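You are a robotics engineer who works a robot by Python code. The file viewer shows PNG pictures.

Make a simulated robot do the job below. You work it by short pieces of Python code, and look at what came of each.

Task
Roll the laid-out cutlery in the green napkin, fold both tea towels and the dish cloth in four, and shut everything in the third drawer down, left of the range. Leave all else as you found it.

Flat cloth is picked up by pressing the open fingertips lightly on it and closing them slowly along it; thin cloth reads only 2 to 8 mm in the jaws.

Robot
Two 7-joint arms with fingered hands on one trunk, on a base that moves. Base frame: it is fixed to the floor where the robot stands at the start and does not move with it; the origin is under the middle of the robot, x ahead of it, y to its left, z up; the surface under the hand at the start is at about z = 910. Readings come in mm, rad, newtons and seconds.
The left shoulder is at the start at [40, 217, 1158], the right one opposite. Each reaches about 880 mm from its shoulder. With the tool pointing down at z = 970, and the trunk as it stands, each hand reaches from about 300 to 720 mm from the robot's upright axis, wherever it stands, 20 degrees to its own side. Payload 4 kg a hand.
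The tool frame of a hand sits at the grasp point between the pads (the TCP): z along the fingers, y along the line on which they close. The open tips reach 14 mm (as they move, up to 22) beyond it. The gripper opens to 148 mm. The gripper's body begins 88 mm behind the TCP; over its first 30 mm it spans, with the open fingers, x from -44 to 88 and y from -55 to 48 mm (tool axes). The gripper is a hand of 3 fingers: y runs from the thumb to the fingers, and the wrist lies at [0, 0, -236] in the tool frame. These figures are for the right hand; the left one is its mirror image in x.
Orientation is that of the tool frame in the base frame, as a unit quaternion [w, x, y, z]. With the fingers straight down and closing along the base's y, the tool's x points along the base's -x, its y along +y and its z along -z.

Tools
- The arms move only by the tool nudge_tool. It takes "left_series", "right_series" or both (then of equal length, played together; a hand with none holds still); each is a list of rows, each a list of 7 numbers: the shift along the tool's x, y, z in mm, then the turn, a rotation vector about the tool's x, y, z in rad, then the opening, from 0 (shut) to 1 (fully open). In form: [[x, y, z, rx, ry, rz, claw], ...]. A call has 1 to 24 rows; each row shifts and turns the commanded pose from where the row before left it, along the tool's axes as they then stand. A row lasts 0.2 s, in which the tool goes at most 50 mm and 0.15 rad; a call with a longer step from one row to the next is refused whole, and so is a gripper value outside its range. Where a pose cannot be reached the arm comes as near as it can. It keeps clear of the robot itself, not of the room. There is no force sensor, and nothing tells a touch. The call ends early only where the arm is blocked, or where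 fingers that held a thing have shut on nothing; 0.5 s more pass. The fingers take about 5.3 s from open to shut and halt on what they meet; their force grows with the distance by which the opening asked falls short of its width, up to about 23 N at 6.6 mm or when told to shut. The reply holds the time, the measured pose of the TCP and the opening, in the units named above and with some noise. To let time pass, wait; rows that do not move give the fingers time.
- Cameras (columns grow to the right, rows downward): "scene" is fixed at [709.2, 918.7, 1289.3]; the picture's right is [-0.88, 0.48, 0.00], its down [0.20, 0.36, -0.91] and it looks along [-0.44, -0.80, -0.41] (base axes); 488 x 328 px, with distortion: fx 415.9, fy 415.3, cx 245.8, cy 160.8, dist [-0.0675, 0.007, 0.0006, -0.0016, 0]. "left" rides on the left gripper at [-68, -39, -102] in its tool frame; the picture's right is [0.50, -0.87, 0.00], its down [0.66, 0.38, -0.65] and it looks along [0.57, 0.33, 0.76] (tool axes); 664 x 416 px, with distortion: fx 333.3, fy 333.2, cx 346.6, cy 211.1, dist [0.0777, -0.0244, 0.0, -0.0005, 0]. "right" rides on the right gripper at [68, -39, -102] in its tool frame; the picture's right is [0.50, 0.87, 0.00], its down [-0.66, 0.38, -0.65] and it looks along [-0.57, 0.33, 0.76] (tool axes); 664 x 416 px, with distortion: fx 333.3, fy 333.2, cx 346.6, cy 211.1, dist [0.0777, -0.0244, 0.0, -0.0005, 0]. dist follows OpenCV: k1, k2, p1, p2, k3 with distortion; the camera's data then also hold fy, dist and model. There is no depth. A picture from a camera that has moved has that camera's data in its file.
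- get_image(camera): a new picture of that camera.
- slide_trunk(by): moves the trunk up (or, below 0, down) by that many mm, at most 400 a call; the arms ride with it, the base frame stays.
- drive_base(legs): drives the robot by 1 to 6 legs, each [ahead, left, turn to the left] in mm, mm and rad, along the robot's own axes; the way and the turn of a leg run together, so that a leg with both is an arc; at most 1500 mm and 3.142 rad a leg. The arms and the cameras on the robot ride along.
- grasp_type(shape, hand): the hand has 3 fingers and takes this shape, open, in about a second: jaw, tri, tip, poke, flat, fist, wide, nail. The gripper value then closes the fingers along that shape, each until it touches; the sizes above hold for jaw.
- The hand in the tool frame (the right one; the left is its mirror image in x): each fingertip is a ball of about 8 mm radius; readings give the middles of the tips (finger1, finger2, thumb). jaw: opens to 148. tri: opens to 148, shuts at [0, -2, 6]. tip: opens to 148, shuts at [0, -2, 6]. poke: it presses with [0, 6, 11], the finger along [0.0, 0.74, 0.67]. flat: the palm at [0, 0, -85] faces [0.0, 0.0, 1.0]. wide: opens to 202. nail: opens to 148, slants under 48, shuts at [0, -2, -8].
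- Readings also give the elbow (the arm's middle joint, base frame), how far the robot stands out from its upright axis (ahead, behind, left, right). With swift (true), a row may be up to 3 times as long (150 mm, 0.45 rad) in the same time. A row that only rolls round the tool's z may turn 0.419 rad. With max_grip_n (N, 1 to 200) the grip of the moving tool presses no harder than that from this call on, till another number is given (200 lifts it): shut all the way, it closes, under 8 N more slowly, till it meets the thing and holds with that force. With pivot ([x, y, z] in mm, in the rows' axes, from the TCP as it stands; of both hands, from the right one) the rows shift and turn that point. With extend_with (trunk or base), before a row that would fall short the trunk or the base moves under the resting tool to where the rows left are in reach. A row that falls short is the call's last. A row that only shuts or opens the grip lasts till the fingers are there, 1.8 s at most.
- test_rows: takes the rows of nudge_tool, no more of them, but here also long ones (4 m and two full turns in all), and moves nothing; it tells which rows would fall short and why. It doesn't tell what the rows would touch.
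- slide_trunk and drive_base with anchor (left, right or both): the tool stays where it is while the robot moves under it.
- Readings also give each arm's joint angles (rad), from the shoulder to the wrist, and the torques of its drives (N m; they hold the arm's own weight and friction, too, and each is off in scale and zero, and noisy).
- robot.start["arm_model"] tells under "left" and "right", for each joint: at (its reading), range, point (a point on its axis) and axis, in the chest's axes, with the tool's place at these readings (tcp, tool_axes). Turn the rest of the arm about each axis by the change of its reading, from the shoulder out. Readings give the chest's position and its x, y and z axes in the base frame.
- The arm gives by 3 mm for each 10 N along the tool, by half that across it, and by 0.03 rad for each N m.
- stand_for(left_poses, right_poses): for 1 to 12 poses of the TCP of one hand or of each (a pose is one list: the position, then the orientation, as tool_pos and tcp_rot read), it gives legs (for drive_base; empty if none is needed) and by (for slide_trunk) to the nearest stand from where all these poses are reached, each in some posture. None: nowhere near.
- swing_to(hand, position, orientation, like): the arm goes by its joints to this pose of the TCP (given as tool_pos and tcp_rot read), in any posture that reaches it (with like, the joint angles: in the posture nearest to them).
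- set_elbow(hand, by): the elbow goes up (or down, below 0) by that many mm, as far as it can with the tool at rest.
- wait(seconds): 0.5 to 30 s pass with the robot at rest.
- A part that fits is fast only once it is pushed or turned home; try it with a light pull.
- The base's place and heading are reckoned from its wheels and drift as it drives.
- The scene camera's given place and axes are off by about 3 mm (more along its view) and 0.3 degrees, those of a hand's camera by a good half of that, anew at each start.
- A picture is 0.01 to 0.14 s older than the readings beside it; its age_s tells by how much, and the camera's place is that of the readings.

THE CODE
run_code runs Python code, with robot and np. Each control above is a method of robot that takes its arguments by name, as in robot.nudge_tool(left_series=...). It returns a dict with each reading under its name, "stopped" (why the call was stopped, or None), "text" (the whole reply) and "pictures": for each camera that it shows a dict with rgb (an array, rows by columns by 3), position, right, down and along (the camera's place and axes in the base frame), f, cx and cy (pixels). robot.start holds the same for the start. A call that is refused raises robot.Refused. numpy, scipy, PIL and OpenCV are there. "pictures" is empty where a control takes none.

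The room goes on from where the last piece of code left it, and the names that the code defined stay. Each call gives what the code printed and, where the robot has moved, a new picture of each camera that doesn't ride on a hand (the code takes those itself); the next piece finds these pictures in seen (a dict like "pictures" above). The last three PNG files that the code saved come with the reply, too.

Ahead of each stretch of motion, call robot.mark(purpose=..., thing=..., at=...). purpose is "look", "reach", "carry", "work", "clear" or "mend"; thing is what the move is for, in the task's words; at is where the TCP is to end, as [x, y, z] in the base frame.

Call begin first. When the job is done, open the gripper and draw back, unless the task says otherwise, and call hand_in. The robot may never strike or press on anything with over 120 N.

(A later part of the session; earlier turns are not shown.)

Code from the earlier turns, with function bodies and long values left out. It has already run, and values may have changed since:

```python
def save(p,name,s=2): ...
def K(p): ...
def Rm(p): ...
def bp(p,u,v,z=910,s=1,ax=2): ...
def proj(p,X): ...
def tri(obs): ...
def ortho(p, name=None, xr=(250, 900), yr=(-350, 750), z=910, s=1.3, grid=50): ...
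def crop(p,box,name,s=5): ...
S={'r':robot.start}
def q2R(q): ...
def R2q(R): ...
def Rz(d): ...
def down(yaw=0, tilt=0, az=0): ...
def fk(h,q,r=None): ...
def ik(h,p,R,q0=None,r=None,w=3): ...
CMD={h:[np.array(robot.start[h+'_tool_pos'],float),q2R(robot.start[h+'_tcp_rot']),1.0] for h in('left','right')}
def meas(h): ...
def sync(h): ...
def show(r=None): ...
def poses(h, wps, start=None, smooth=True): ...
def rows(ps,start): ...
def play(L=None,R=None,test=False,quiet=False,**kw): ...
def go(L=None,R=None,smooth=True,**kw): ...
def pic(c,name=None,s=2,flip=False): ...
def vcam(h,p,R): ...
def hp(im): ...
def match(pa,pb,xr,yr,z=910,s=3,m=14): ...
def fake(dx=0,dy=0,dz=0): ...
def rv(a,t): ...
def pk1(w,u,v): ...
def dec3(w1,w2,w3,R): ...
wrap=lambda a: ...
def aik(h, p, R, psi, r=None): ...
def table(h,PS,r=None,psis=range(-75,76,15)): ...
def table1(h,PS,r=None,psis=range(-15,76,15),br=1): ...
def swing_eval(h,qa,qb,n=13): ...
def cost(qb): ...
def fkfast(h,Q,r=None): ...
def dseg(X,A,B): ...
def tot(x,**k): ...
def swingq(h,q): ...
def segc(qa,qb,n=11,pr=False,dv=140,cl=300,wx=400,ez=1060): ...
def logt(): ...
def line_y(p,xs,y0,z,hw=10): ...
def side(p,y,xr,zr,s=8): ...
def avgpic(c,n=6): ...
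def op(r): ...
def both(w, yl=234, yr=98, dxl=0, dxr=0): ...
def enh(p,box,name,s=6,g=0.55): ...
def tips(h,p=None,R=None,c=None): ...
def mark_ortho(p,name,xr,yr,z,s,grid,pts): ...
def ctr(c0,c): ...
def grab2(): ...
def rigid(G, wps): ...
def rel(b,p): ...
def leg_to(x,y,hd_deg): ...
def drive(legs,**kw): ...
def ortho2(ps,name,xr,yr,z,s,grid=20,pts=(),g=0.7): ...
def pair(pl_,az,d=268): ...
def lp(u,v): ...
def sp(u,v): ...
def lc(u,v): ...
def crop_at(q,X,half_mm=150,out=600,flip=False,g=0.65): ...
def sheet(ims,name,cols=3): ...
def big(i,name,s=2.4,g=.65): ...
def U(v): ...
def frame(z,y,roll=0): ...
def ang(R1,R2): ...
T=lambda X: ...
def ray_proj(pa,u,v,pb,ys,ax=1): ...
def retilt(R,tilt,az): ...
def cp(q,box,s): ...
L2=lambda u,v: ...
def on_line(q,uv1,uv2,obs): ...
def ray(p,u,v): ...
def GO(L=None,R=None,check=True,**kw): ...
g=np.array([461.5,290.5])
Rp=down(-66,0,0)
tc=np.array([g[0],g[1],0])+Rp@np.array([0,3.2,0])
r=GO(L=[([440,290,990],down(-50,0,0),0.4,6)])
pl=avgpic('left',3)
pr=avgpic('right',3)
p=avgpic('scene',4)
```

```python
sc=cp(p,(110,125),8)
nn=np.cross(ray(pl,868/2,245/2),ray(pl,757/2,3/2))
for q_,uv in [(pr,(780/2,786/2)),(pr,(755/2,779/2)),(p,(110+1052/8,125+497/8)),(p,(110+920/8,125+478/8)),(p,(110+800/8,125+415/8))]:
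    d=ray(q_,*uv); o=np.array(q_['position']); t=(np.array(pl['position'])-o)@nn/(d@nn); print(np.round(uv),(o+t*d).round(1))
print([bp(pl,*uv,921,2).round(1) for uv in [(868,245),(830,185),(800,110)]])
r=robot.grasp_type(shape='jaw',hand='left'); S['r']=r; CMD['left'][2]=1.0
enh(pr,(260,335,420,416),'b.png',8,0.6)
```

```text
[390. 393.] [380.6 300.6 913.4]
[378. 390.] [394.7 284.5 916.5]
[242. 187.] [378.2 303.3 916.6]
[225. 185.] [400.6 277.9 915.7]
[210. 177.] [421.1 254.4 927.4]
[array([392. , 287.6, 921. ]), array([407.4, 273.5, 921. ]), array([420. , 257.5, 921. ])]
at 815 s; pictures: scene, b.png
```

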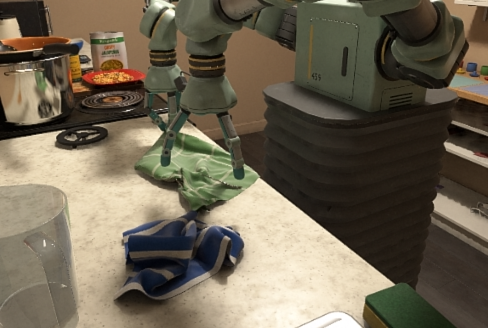

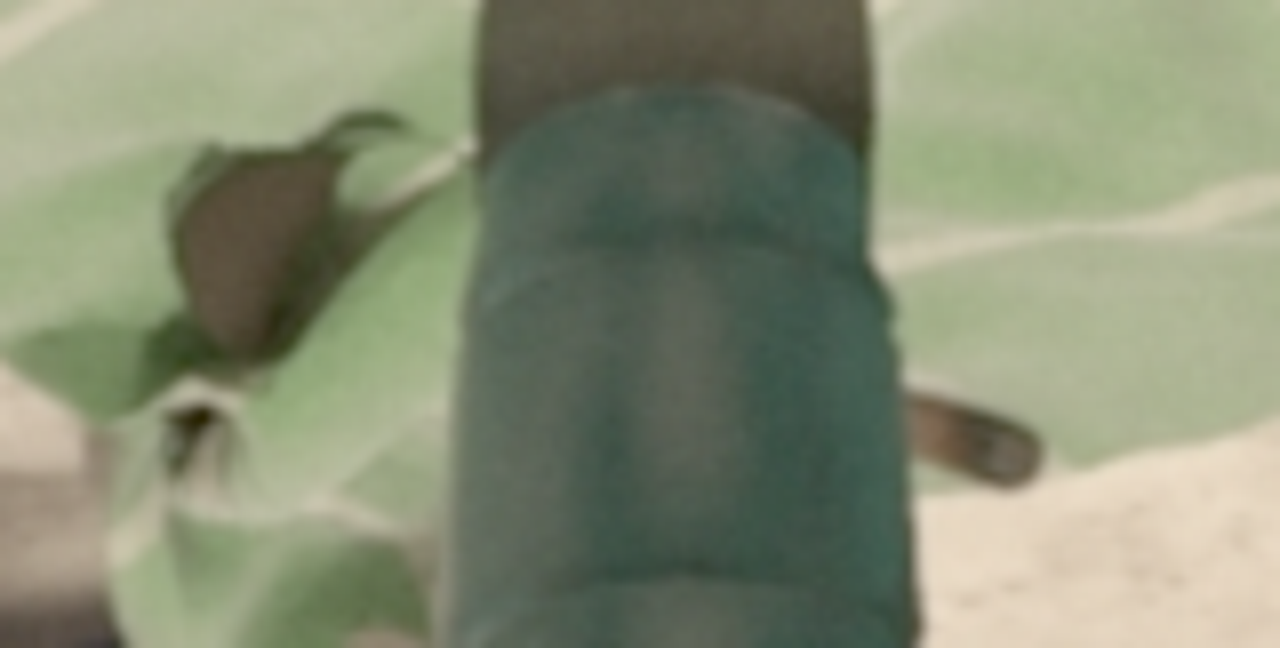

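```python
g=np.array([408,272.]); Rp=down(-48,0,0); tc=np.array([g[0],g[1],0])+Rp@np.array([0,3.5,0])
r=GO(L=[([tc[0],tc[1],950],Rp,0.19,12),([tc[0],tc[1],928.5],None,0.18,4),(None,None,0,1)],max_grip_n=20)
pl=pic('left','l0.png')
r=GO(L=[([tc[0]+3,tc[1]+2,940],None,0,2),([436,296,950],down(-76,0,0),0,5),([426,342,952],down(-80,0,0),0,5)],R=[(None,None,0,2),([480,2,950],None,0,5)])
pl=pic('left','l.png'); p=avgpic('scene',3); enh(p,(110,115,290,235),'s.png',7,0.7)
```

```text
L [410.8 274.4 928.9] err [0.2  0.06 0.4 ] [-0.2  0.2 -0.2] w 0.5 q [ 1.99  0.38 -2.07  2.06 -1.72  1.3  -1.25] elb [365.0, 526.0, 1285.0]
R [425.4   4.4 954.8] err [ 0.4 -0.6 -0.2] [ 0.1 -0.1 -0.1] w 9.1 q [ 2.05  0.72 -2.08  2.1  -1.77  1.47  1.36] elb [310.0, -238.0, 1277.0]
t 820.3 stopped None base [3.4, 197.2, 0.006] chest [7.2, 196.7, 1154.2]
L [426.2 342.5 951.6] err [ 0.2  0.5 -0.4] [-0.2  0.3 -0. ] w 0.0 q [ 2.09  0.55 -2.15  2.06 -1.66  1.33 -2.02] elb [332.0, 583.0, 1302.0]
R [480.4   2.  950.3] err [0.4 0.  0.3] [ 0.1 -0.1 -0.1] w 9.1 q [ 2.    0.66 -2.09  1.88 -1.74  1.48  1.19] elb [327.0, -221.0, 1269.0]
t 823.2 stopped None base [3.4, 197.2, 0.006] chest [7.3, 197.3, 1153.9]
at 823 s; pictures: scene, l0.png, l.png, s.png
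```

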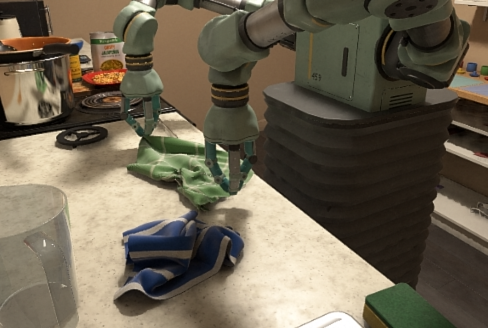

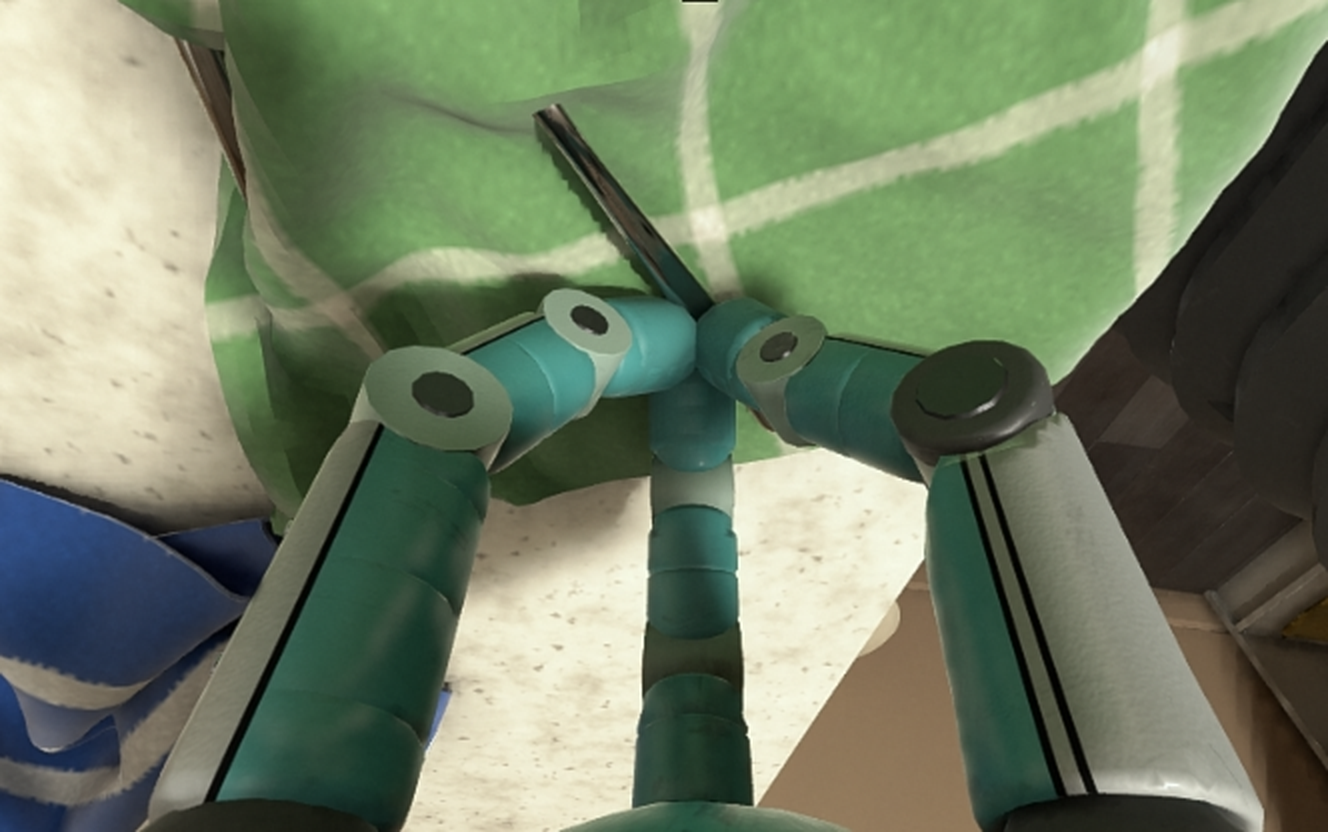

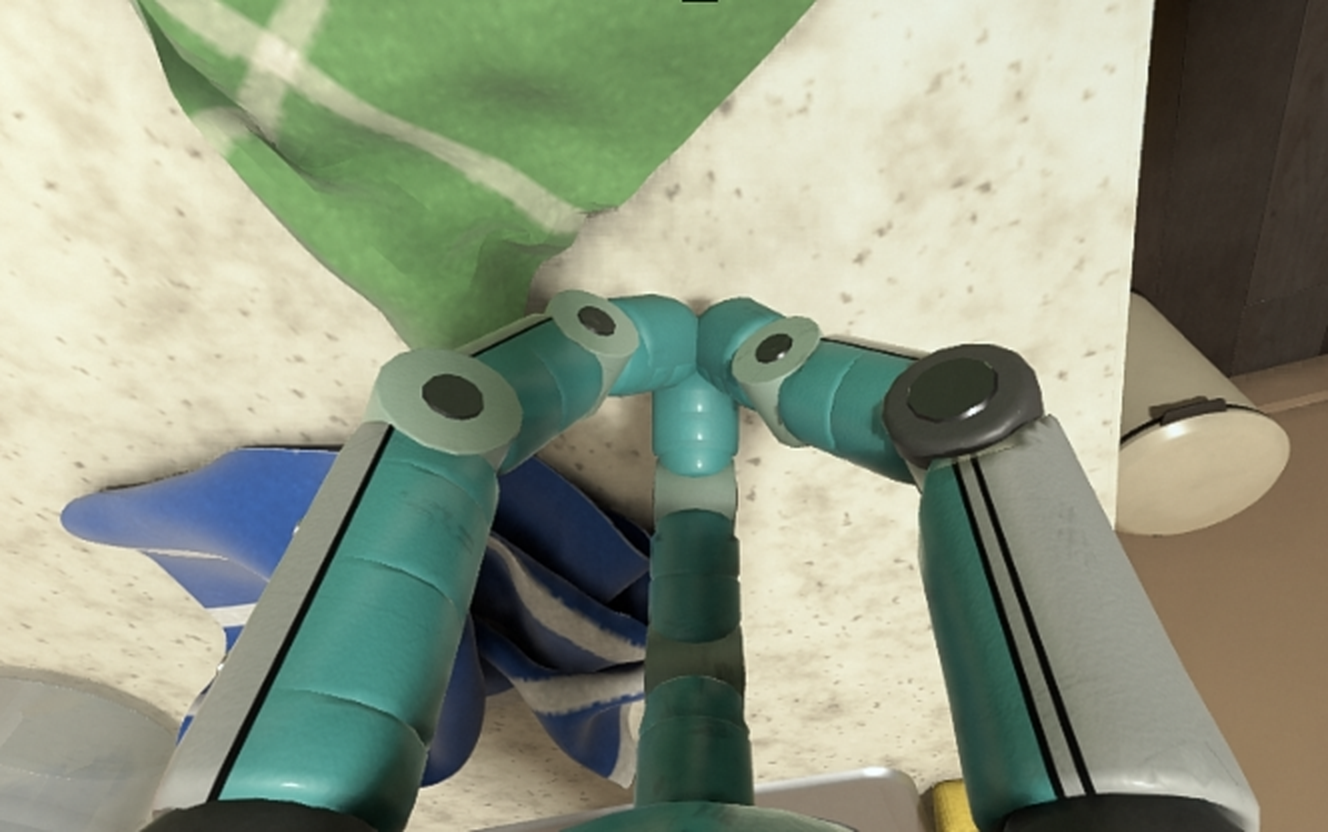

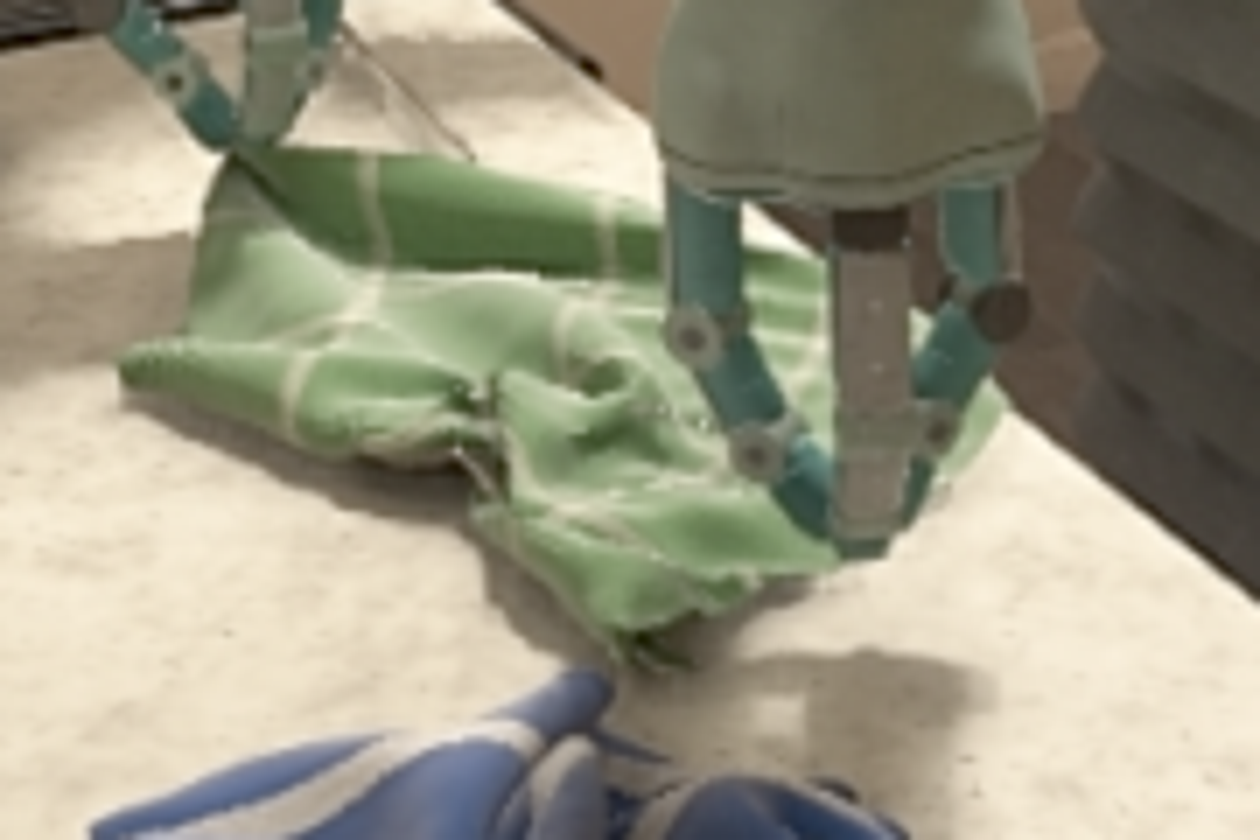

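```python
r=GO(L=[([415,300,975],down(-55,0,0),0.2,3)])
r=robot.grasp_type(shape='nail',hand='left'); S['r']=r; CMD['left'][2]=1.0
pa=avgpic('left',2); save(pa,'l0.png',2)
r=GO(L=[([412,268,948],down(-50,0,0),0.22,5),(None,None,0.2,1)])
pl=avgpic('left',2); save(pl,'l.png',2)
```

```text
L [415.6 300.  975.4] err [0.6 0.  0.4] [ 0.3  0.3 -0. ] w 30.5 q [ 2.1   0.45 -2.06  2.05 -1.62  1.38 -1.51] elb [341.0, 550.0, 1315.0]
R [480.4   1.1 949.6] err [ 0.4 -0.9 -0.4] [ 0.1 -0.1 -0.1] w 9.1 q [ 2.    0.66 -2.09  1.88 -1.74  1.48  1.19] elb [327.0, -221.0, 1269.0]
t 824.4 stopped None base [3.4, 197.2, 0.006] chest [7.5, 196.9, 1153.9]
L [412.7 267.7 948.6] err [ 0.7 -0.3  0.6] [ 0.   0.1 -0.1] w 29.8 q [ 2.03  0.36 -2.05  2.04 -1.67  1.33 -1.31] elb [362.0, 520.0, 1298.0]
R [480.5   1.  949.6] err [ 0.5 -1.  -0.4] [ 0.1 -0.1 -0.1] w 9.1 q [ 2.    0.66 -2.09  1.88 -1.74  1.48  1.19] elb [326.0, -221.0, 1269.0]
t 828.1 stopped None base [3.4, 197.2, 0.006] chest [7.6, 196.8, 1153.9]
at 828 s; pictures: scene, l0.png, l.png
```

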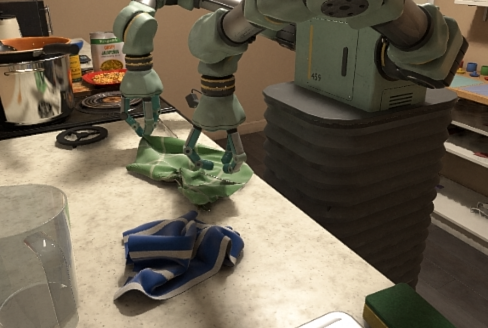

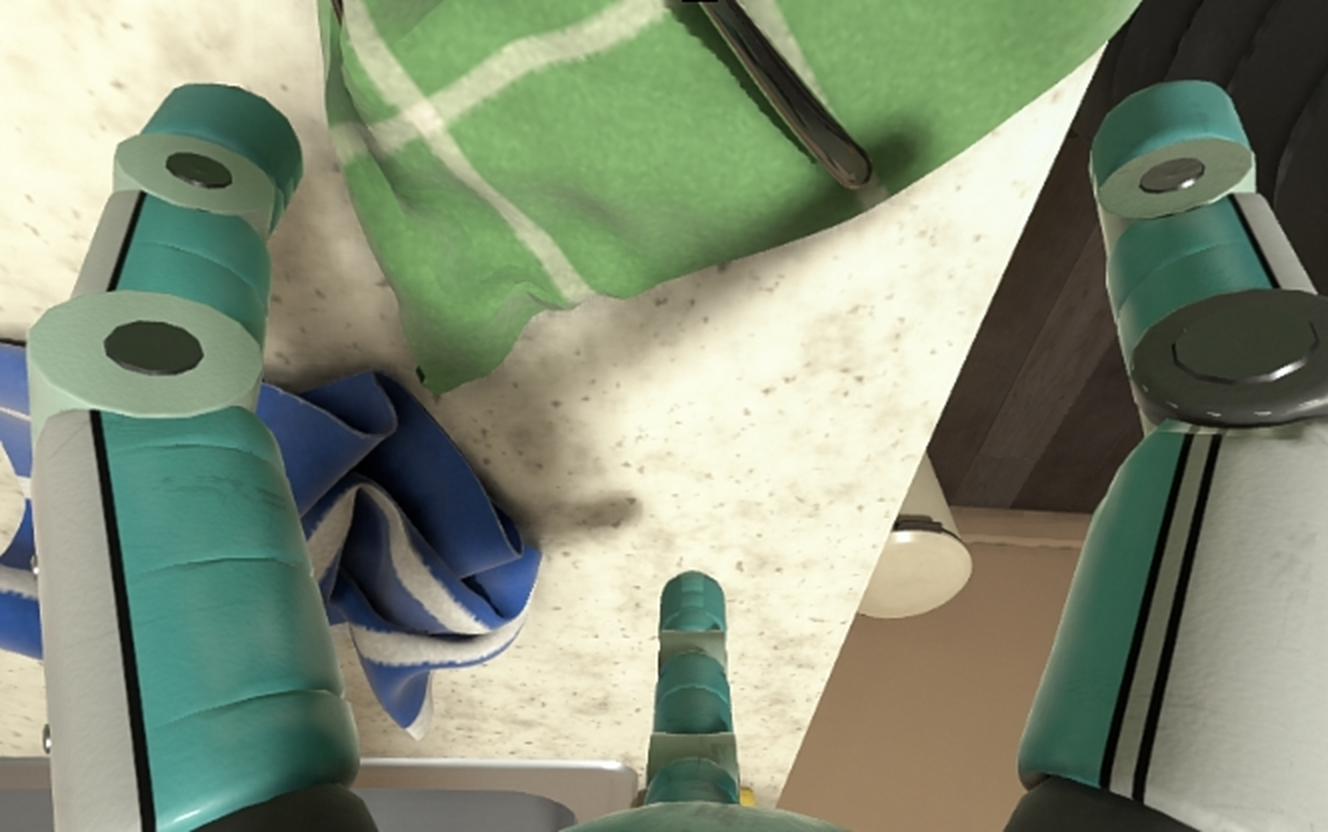

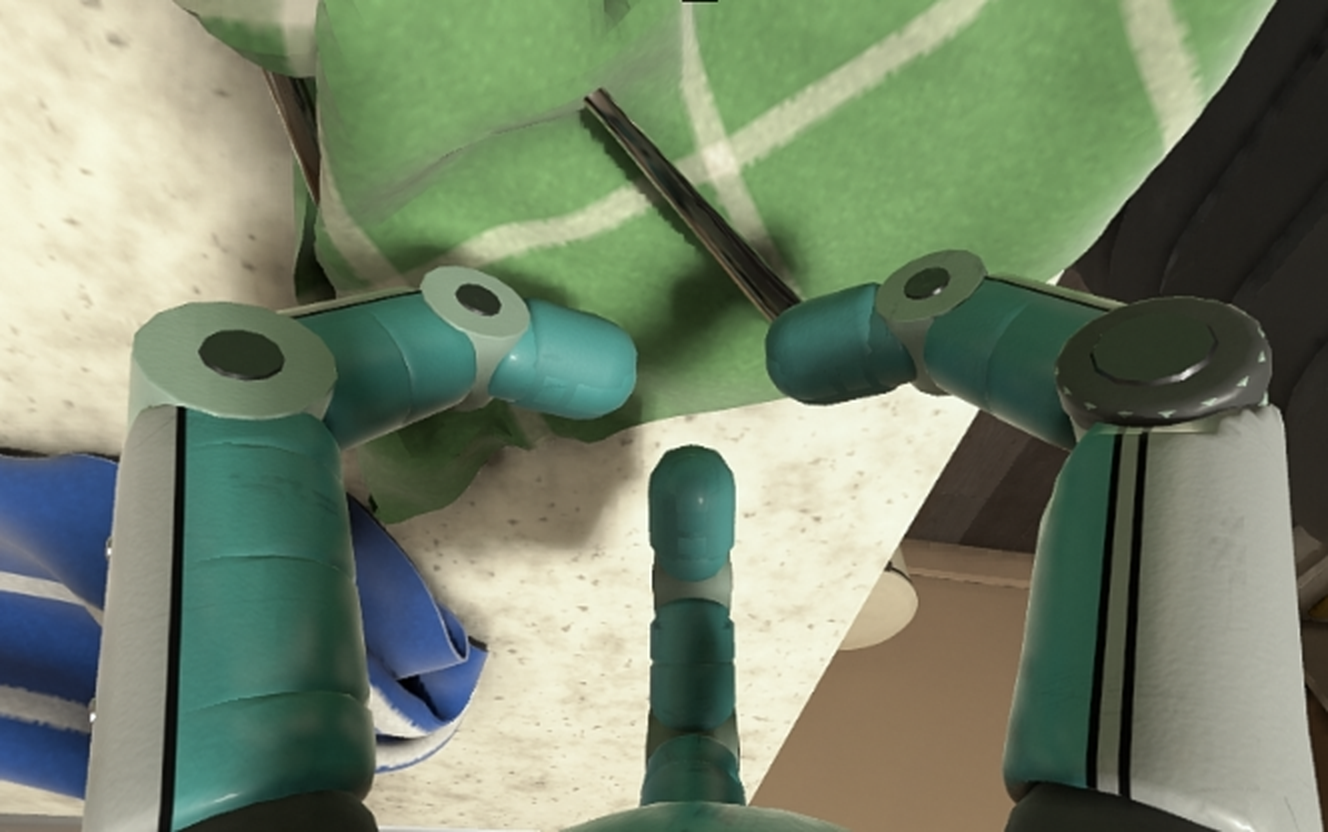

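```python
print('end',[bp(pa,860,185,z,2).round(1) for z in (914,917)])
print('stripe cross',tri([(pa,432,120,2),(pl,378,275,2)]))
for uv in [(787,305),(740,255),(690,200),(640,148),(596,97)]:
    print(uv,[bp(pl,*uv,z,2).round(1)[:2] for z in (915,919,923)])
for uv in [(850,165),(790,92),(722,8)]:
    print(uv,[bp(pa,*uv,z,2).round(1)[:2] for z in (915,919,923)])
```

```text
end [array([375.7, 283.6, 914. ]), array([376.6, 282.5, 917. ])]
stripe cross (array([479.66, 276.54, 915.87]), [2.7, 2.7])
(787, 305) [array([390.6, 267.9]), array([391.6, 265.6]), array([392.7, 263.4])]
(740, 255) [array([404.2, 257.4]), array([404.9, 255.5]), array([405.5, 253.5])]
(690, 200) [array([417.2, 247.1]), array([417.5, 245.5]), array([417.8, 243.9])]
(640, 148) [array([428.7, 238.6]), array([428.6, 237.2]), array([428.6, 235.9])]
(596, 97) [array([437.9, 231. ]), array([437.6, 229.9]), array([437.2, 228.7])]
(850, 165) [array([379.7, 278.7]), array([380.7, 277.3]), array([381.8, 275.9])]
(790, 92) [array([397. , 264.1]), array([397.6, 263.1]), array([398.3, 262.1])]
(722, 8) [array([413.9, 249.8]), array([414.2, 249.1]), array([414.4, 248.4])]
at 828 s; pictures: none, as the robot has not moved
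```

```python
g=np.array([406,255.5]); Rp=down(-40,0,0); tc=np.array([g[0],g[1],0])+Rp@np.array([0,3.2,0])
r=GO(L=[([tc[0],tc[1],930],Rp,0.165,3),([tc[0],tc[1],914.2],None,0.165,3),(None,None,0,1)],max_grip_n=7)
r=GO(L=[([tc[0]+1,tc[1]+1,921],None,0,1),([436,285,923],down(-70,0,0),0,5),([424,342,923],None,0,6)],R=[(None,None,0,1),([555,5,945],None,0,5)],max_grip_n=14)
pl=pic('left','l.png'); pr=pic('right','r.png'); p=avgpic('scene',3); enh(p,(90,115,290,235),'s.png',7,0.7)
```

```text
L [408.5 257.5 914.8] err [ 0.44 -0.45  0.6 ] [0.1 0.3 0.1] w 6.7 q [ 1.97  0.32 -2.08  2.04 -1.73  1.28 -1.06] elb [374.0, 506.0, 1278.0]
R [480.4   0.8 949.6] err [ 0.4 -1.2 -0.4] [ 0.1 -0.1 -0.1] w 9.1 q [ 2.    0.66 -2.09  1.88 -1.74  1.48  1.19] elb [327.0, -221.0, 1269.0]
t 831.3 stopped None base [3.4, 197.2, 0.006] chest [7.5, 196.6, 1154.1]
L [425.8 340.5 923.8] err [ 1.8 -1.5  0.8] [-0.1  0.1 -0.3] w 1.4 q [ 2.04  0.53 -2.17  2.08 -1.72  1.28 -1.78] elb [342.0, 579.0, 1286.0]
R [554.8   7.3 945.1] err [-0.2  2.3  0.1] [ 0.3 -0.1  0.1] w 8.4 q [ 1.93  0.54 -2.08  1.54 -1.68  1.51  0.96] elb [355.0, -182.0, 1256.0]
t 834.7 stopped None base [3.4, 197.2, 0.006] chest [7.7, 197.5, 1154.1]
at 835 s; pictures: scene, l.png, r.png, s.png
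```

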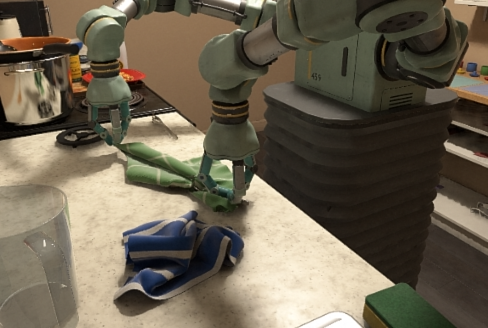

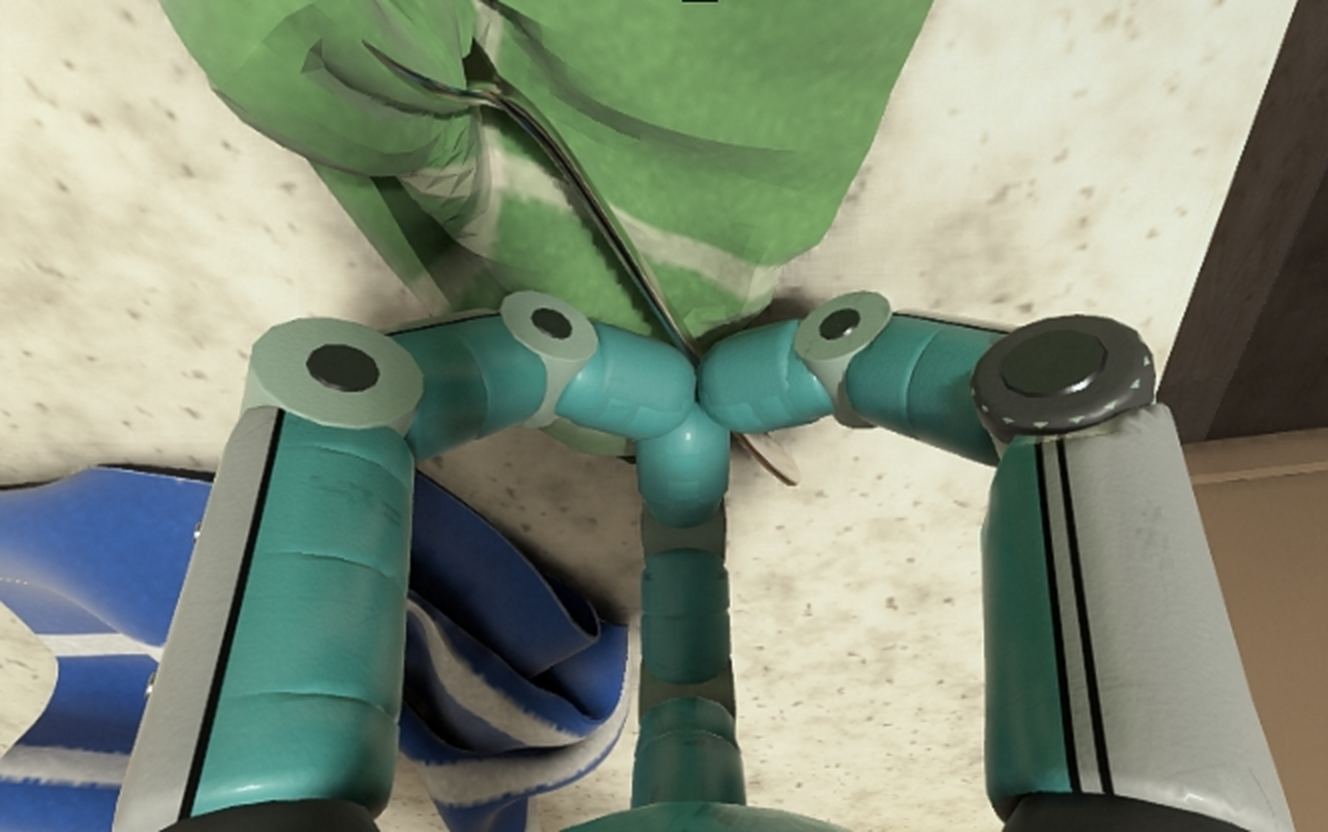

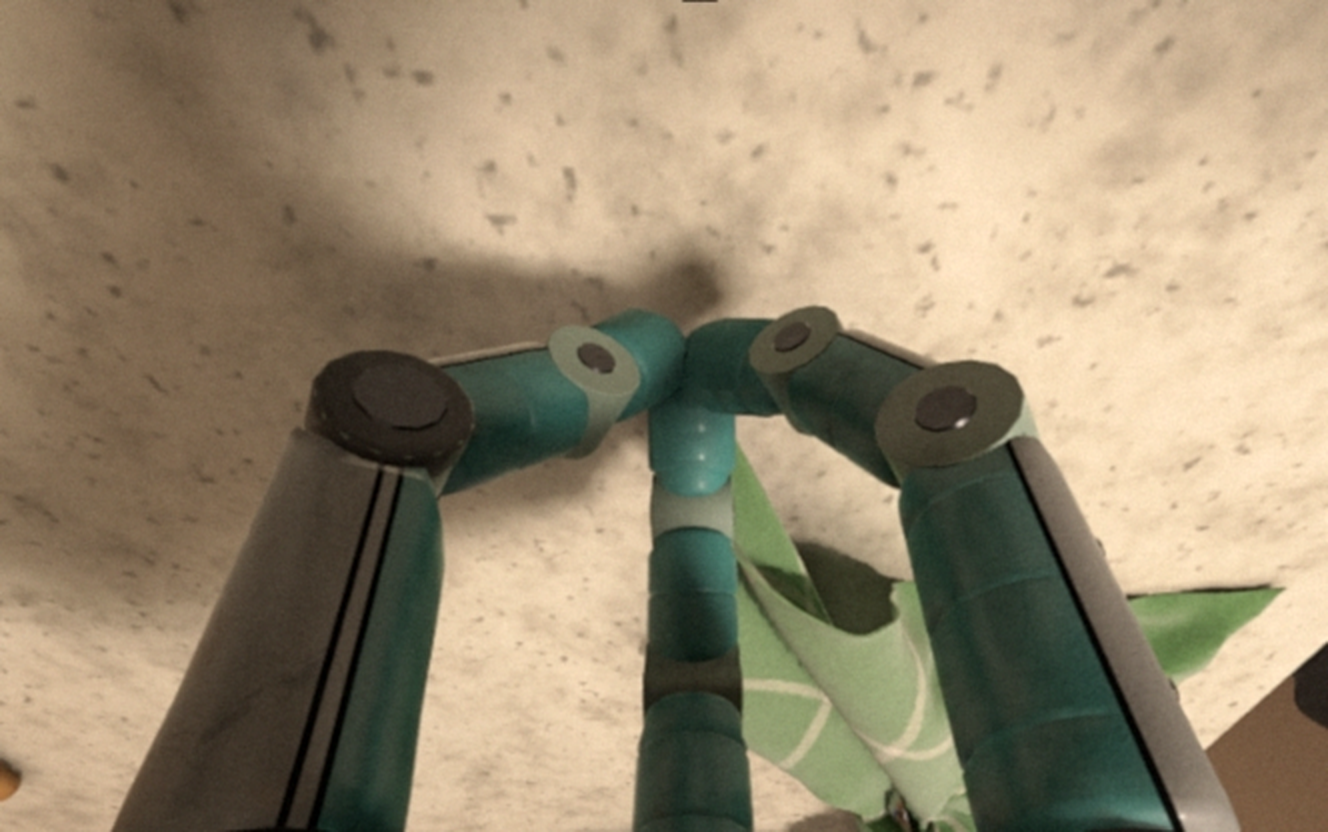

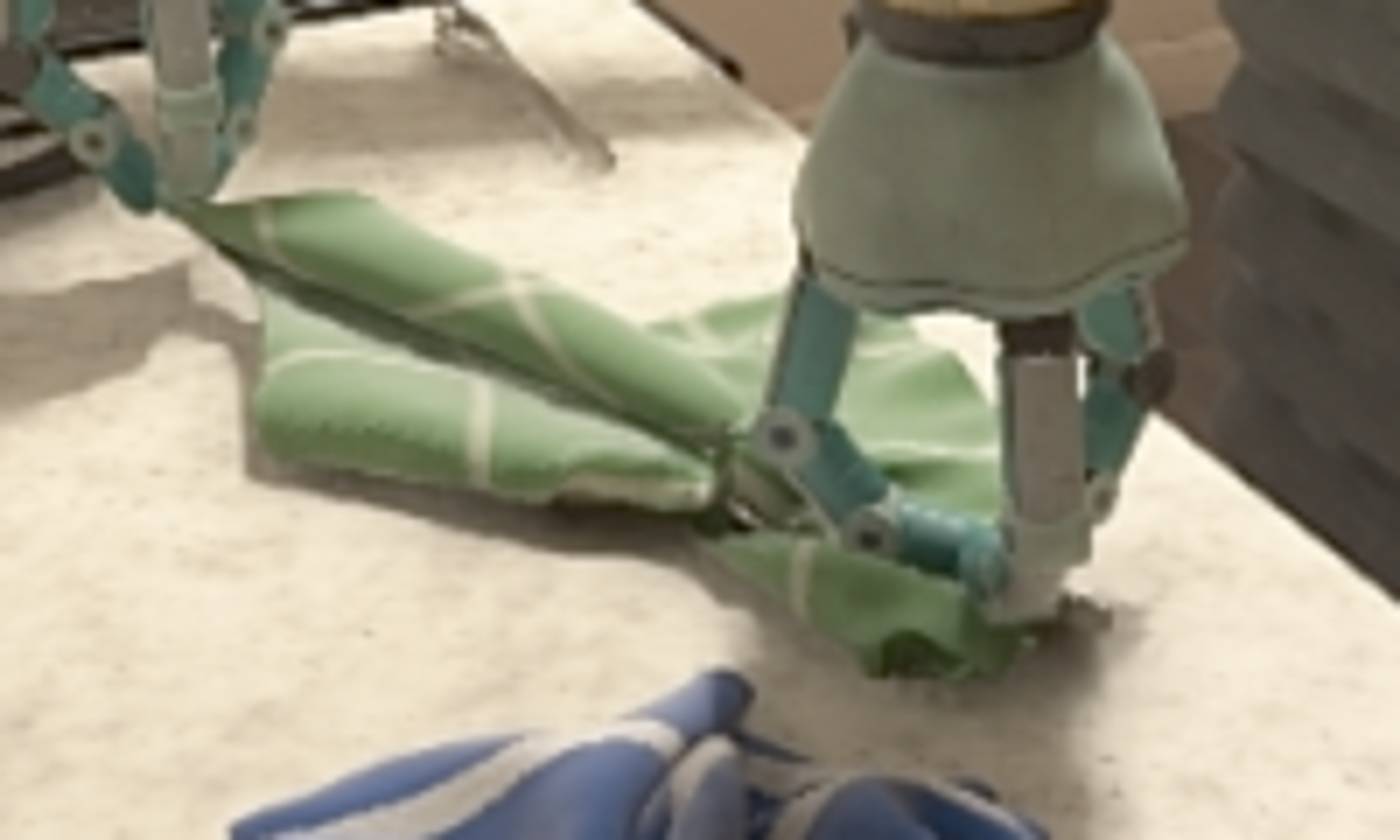

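```python
r=GO(L=[([412,378,924],None,0,7)],max_grip_n=23)
pl=pic('left','l.png'); pr=pic('right','r.png')
```

```text
L [413.3 376.8 924.7] err [ 1.3 -1.2  0.7] [-0.2  0.1 -0.3] w 0.0 q [ 2.07  0.63 -2.21  2.14 -1.75  1.28 -1.82] elb [321.0, 612.0, 1287.0]
R [555.    7.4 944.9] err [ 0.   2.4 -0.1] [ 0.4 -0.2  0.3] w 7.2 q [ 1.93  0.54 -2.08  1.54 -1.68  1.5   0.96] elb [355.0, -183.0, 1255.0]
t 837.2 stopped None base [3.4, 197.2, 0.006] chest [7.7, 197.6, 1154.0]
at 839 s; pictures: scene, l.png, r.png
```

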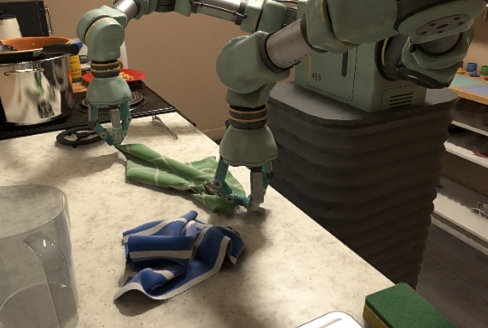

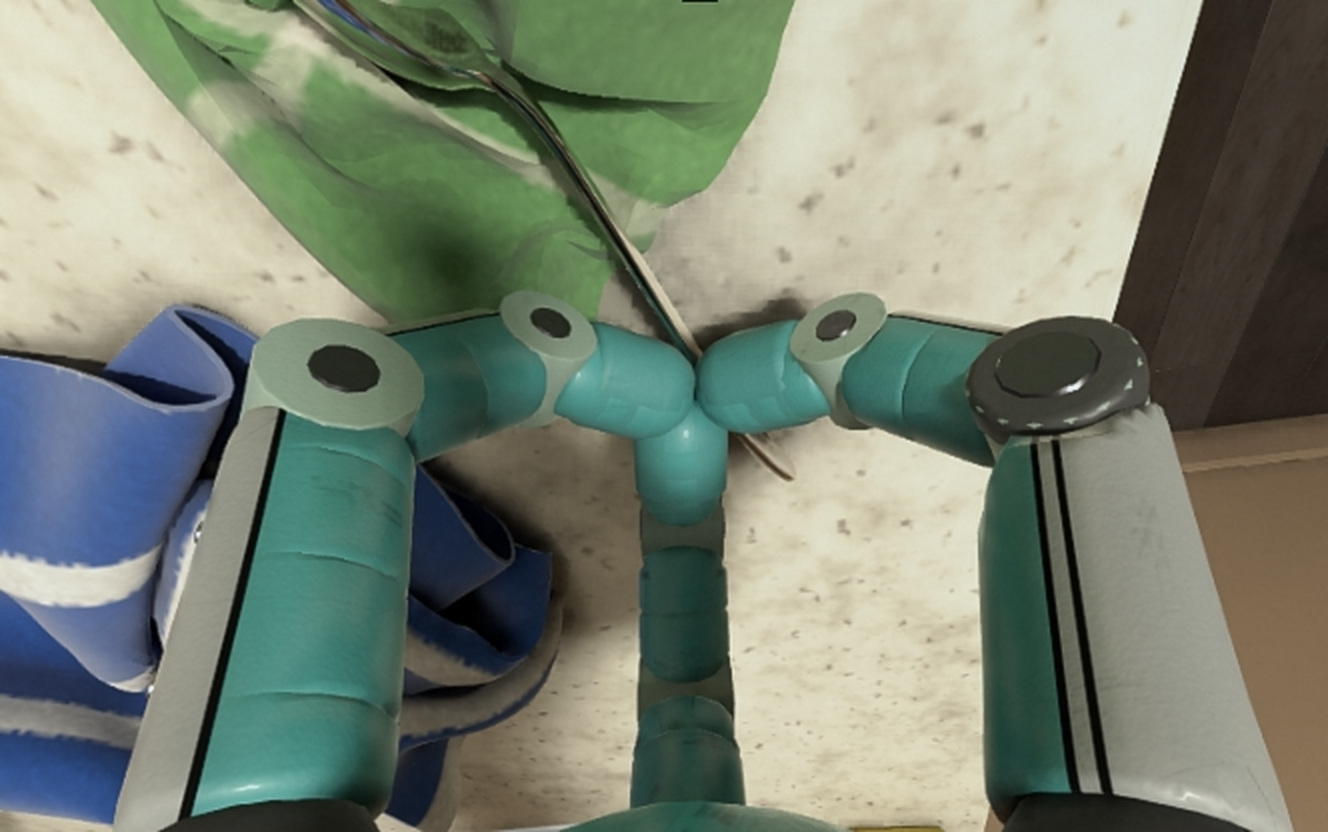

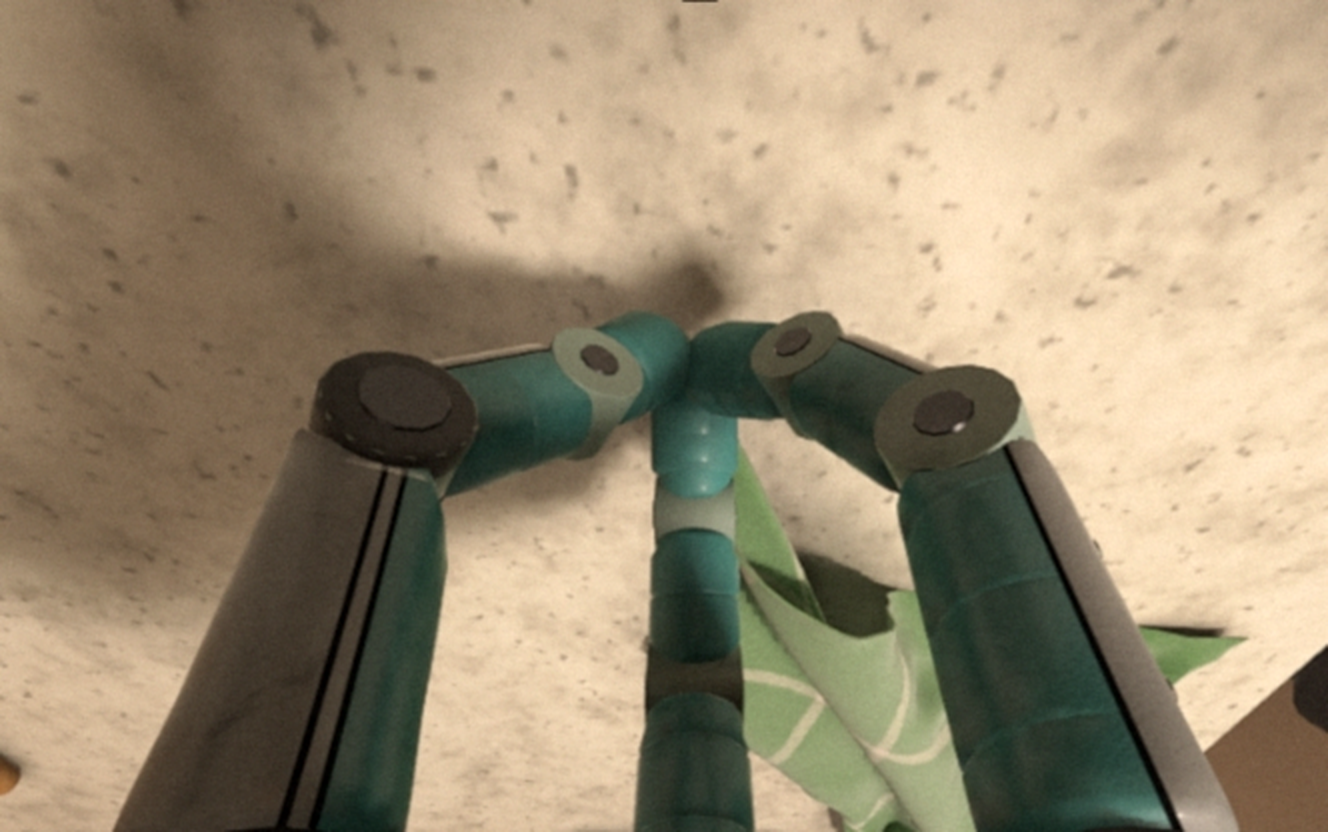

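```python
show()
p=pic('scene','s.png'); pl=pic('left','l.png'); pr=pic('right','r.png')
print(CMD)
```

```text
L [413.3 376.8 924.7] err [ 1.3 -1.2  0.7] [-0.2  0.1 -0.3] w 0.0 q [ 2.07  0.63 -2.21  2.14 -1.75  1.28 -1.82] elb [321.0, 612.0, 1287.0]
R [555.    7.4 944.9] err [ 0.   2.4 -0.1] [ 0.4 -0.2  0.3] w 7.2 q [ 1.93  0.54 -2.08  1.54 -1.68  1.5   0.96] elb [355.0, -183.0, 1255.0]
t 837.2 stopped None base [3.4, 197.2, 0.006] chest [7.7, 197.6, 1154.0]
{'left': [array([412., 378., 924.]), array([[-0.34,  0.94,  0.  ],
       [ 0.94,  0.34,  0.  ],
       [ 0.  ,  0.  , -1.  ]]), 0.0], 'right': [array([555.,   5., 945.]), array([[-0.5 , -0.87,  0.  ],
       [-0.87,  0.5 ,  0.  ],
       [-0.  ,  0.  , -1.  ]]), 0.0]}
at 840 s; pictures: s.png, l.png, r.png
```

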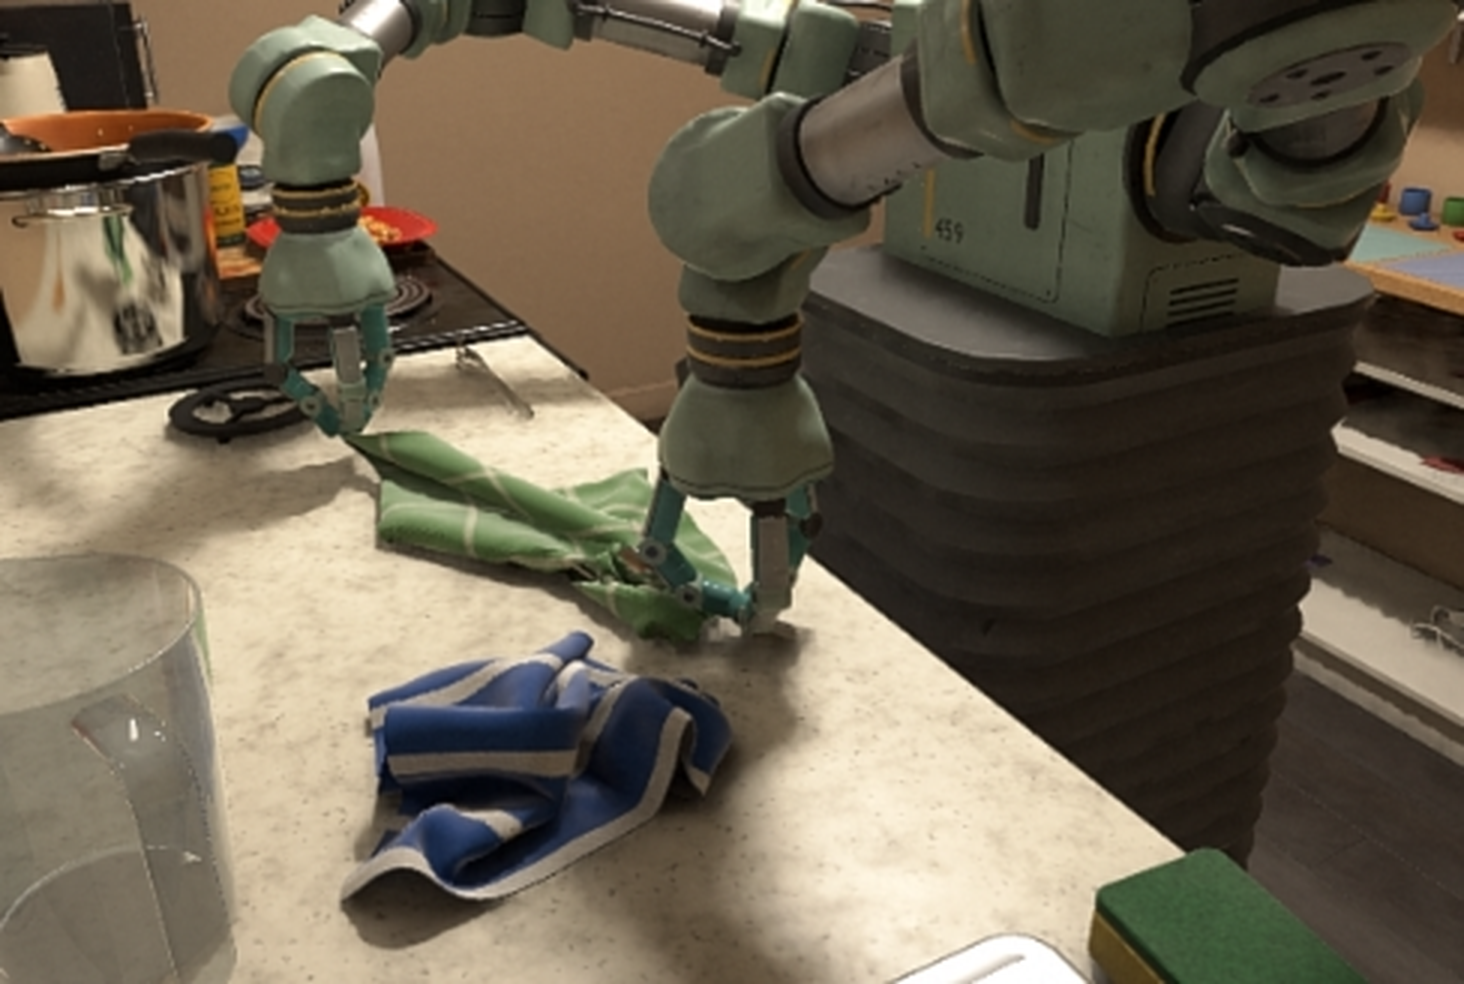

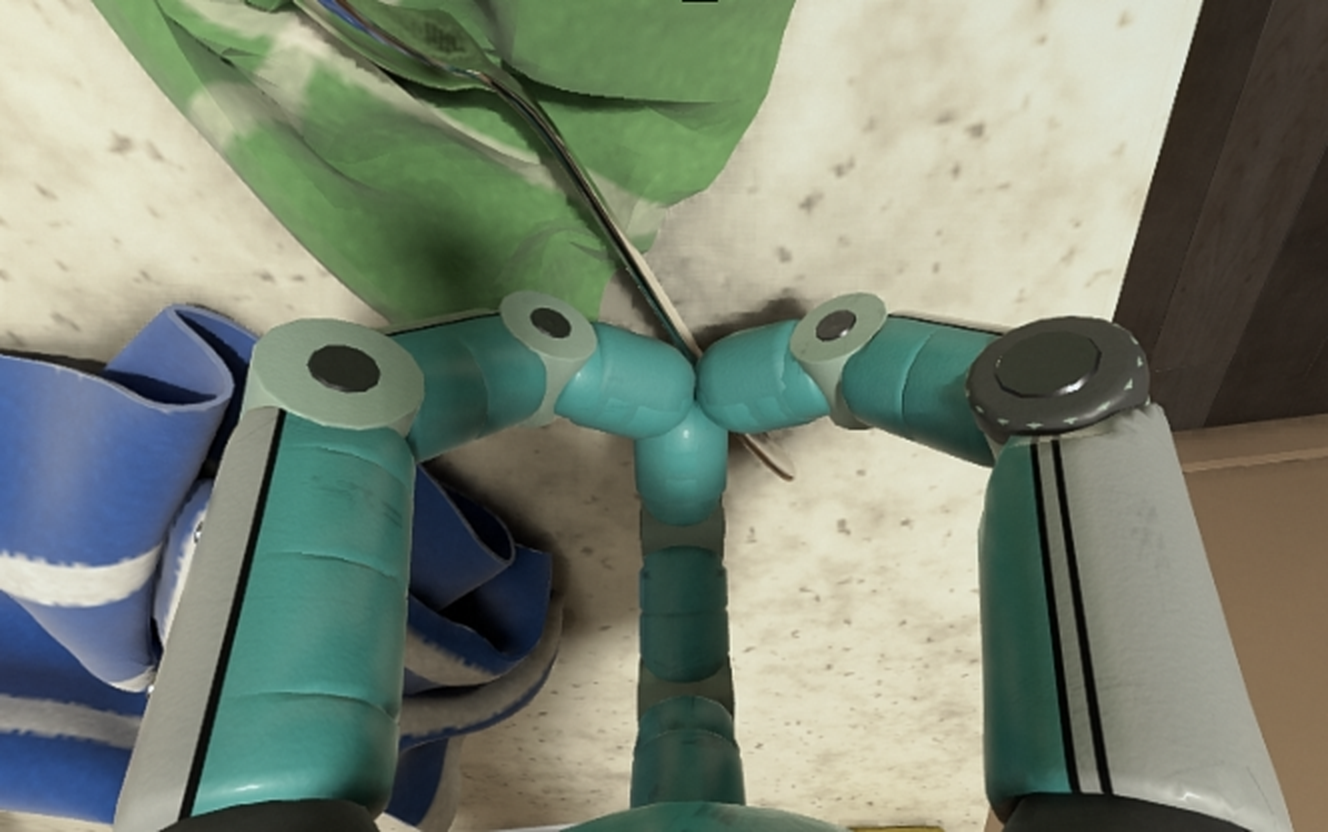

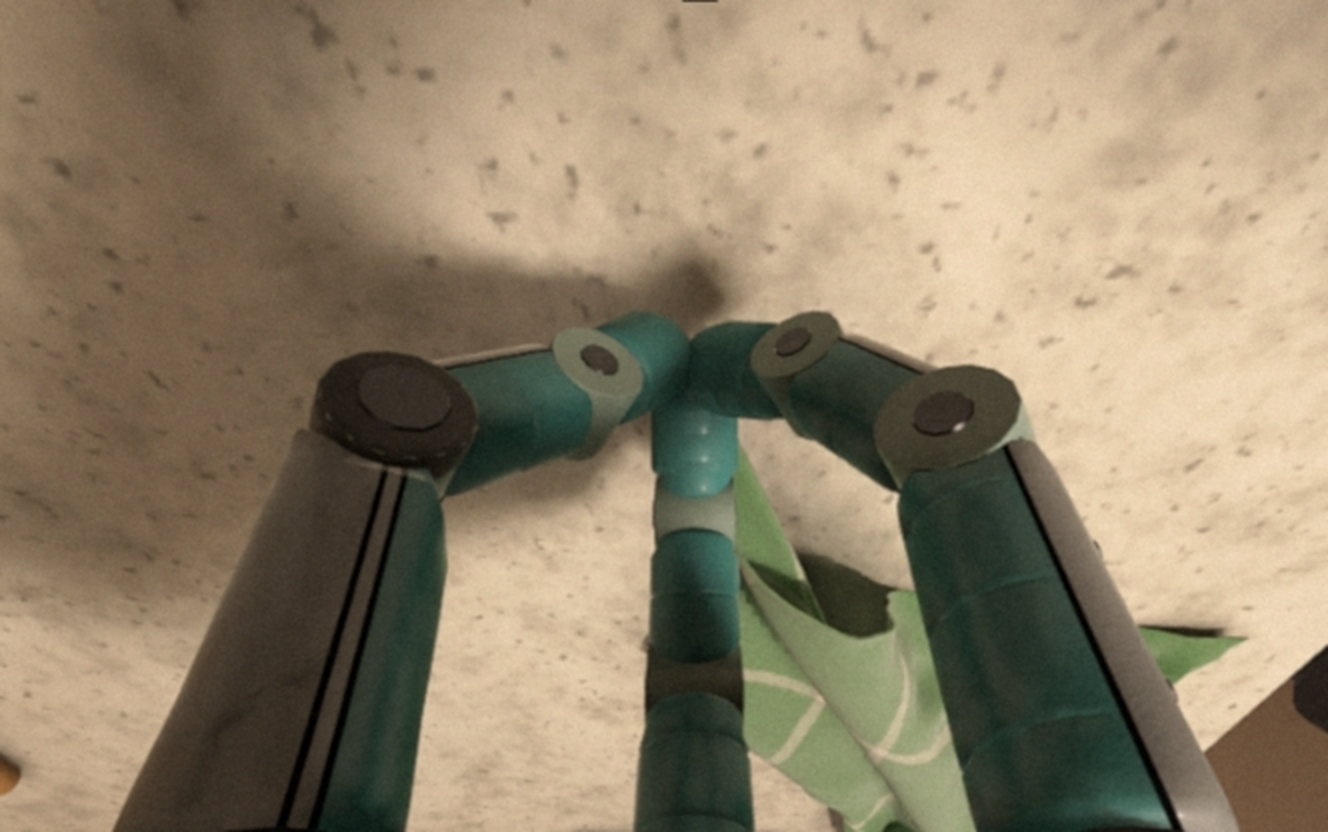

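```python
robot.mark(purpose='mend',thing='teaspoon',at=[400,411,924])
r=GO(L=[(np.array([400,411,924.]),None,0.0,7)],max_grip_n=23)
show()
p=pic('scene','s.png'); pl=pic('left','l.png')
enh(avgpic('scene',4),(140,150,290,230),'c.png',8,1.0)
```

```text
L [401.5 409.5 924.5] err [ 1.5 -1.5  0.5] [-0.   0.2 -0.3] w 0.0 q [ 2.08  0.74 -2.22  2.19 -1.8   1.33 -1.88] elb [299.0, 645.0, 1277.0]
R [554.9   7.8 945.1] err [-0.1  2.8  0.1] [ 0.4 -0.2  0.3] w 7.2 q [ 1.93  0.54 -2.08  1.54 -1.68  1.5   0.96] elb [355.0, -183.0, 1255.0]
t 842.1 stopped None base [3.4, 197.2, 0.006] chest [7.5, 197.9, 1153.8]
L [401.5 409.5 924.5] err [ 1.5 -1.5  0.5] [-0.   0.2 -0.3] w 0.0 q [ 2.08  0.74 -2.22  2.19 -1.8   1.33 -1.88] elb [299.0, 645.0, 1277.0]
R [554.9   7.8 945.1] err [-0.1  2.8  0.1] [ 0.4 -0.2  0.3] w 7.2 q [ 1.93  0.54 -2.08  1.54 -1.68  1.5   0.96] elb [355.0, -183.0, 1255.0]
t 842.1 stopped None base [3.4, 197.2, 0.006] chest [7.5, 197.9, 1153.8]
at 842 s; pictures: scene, s.png, l.png, c.png
```

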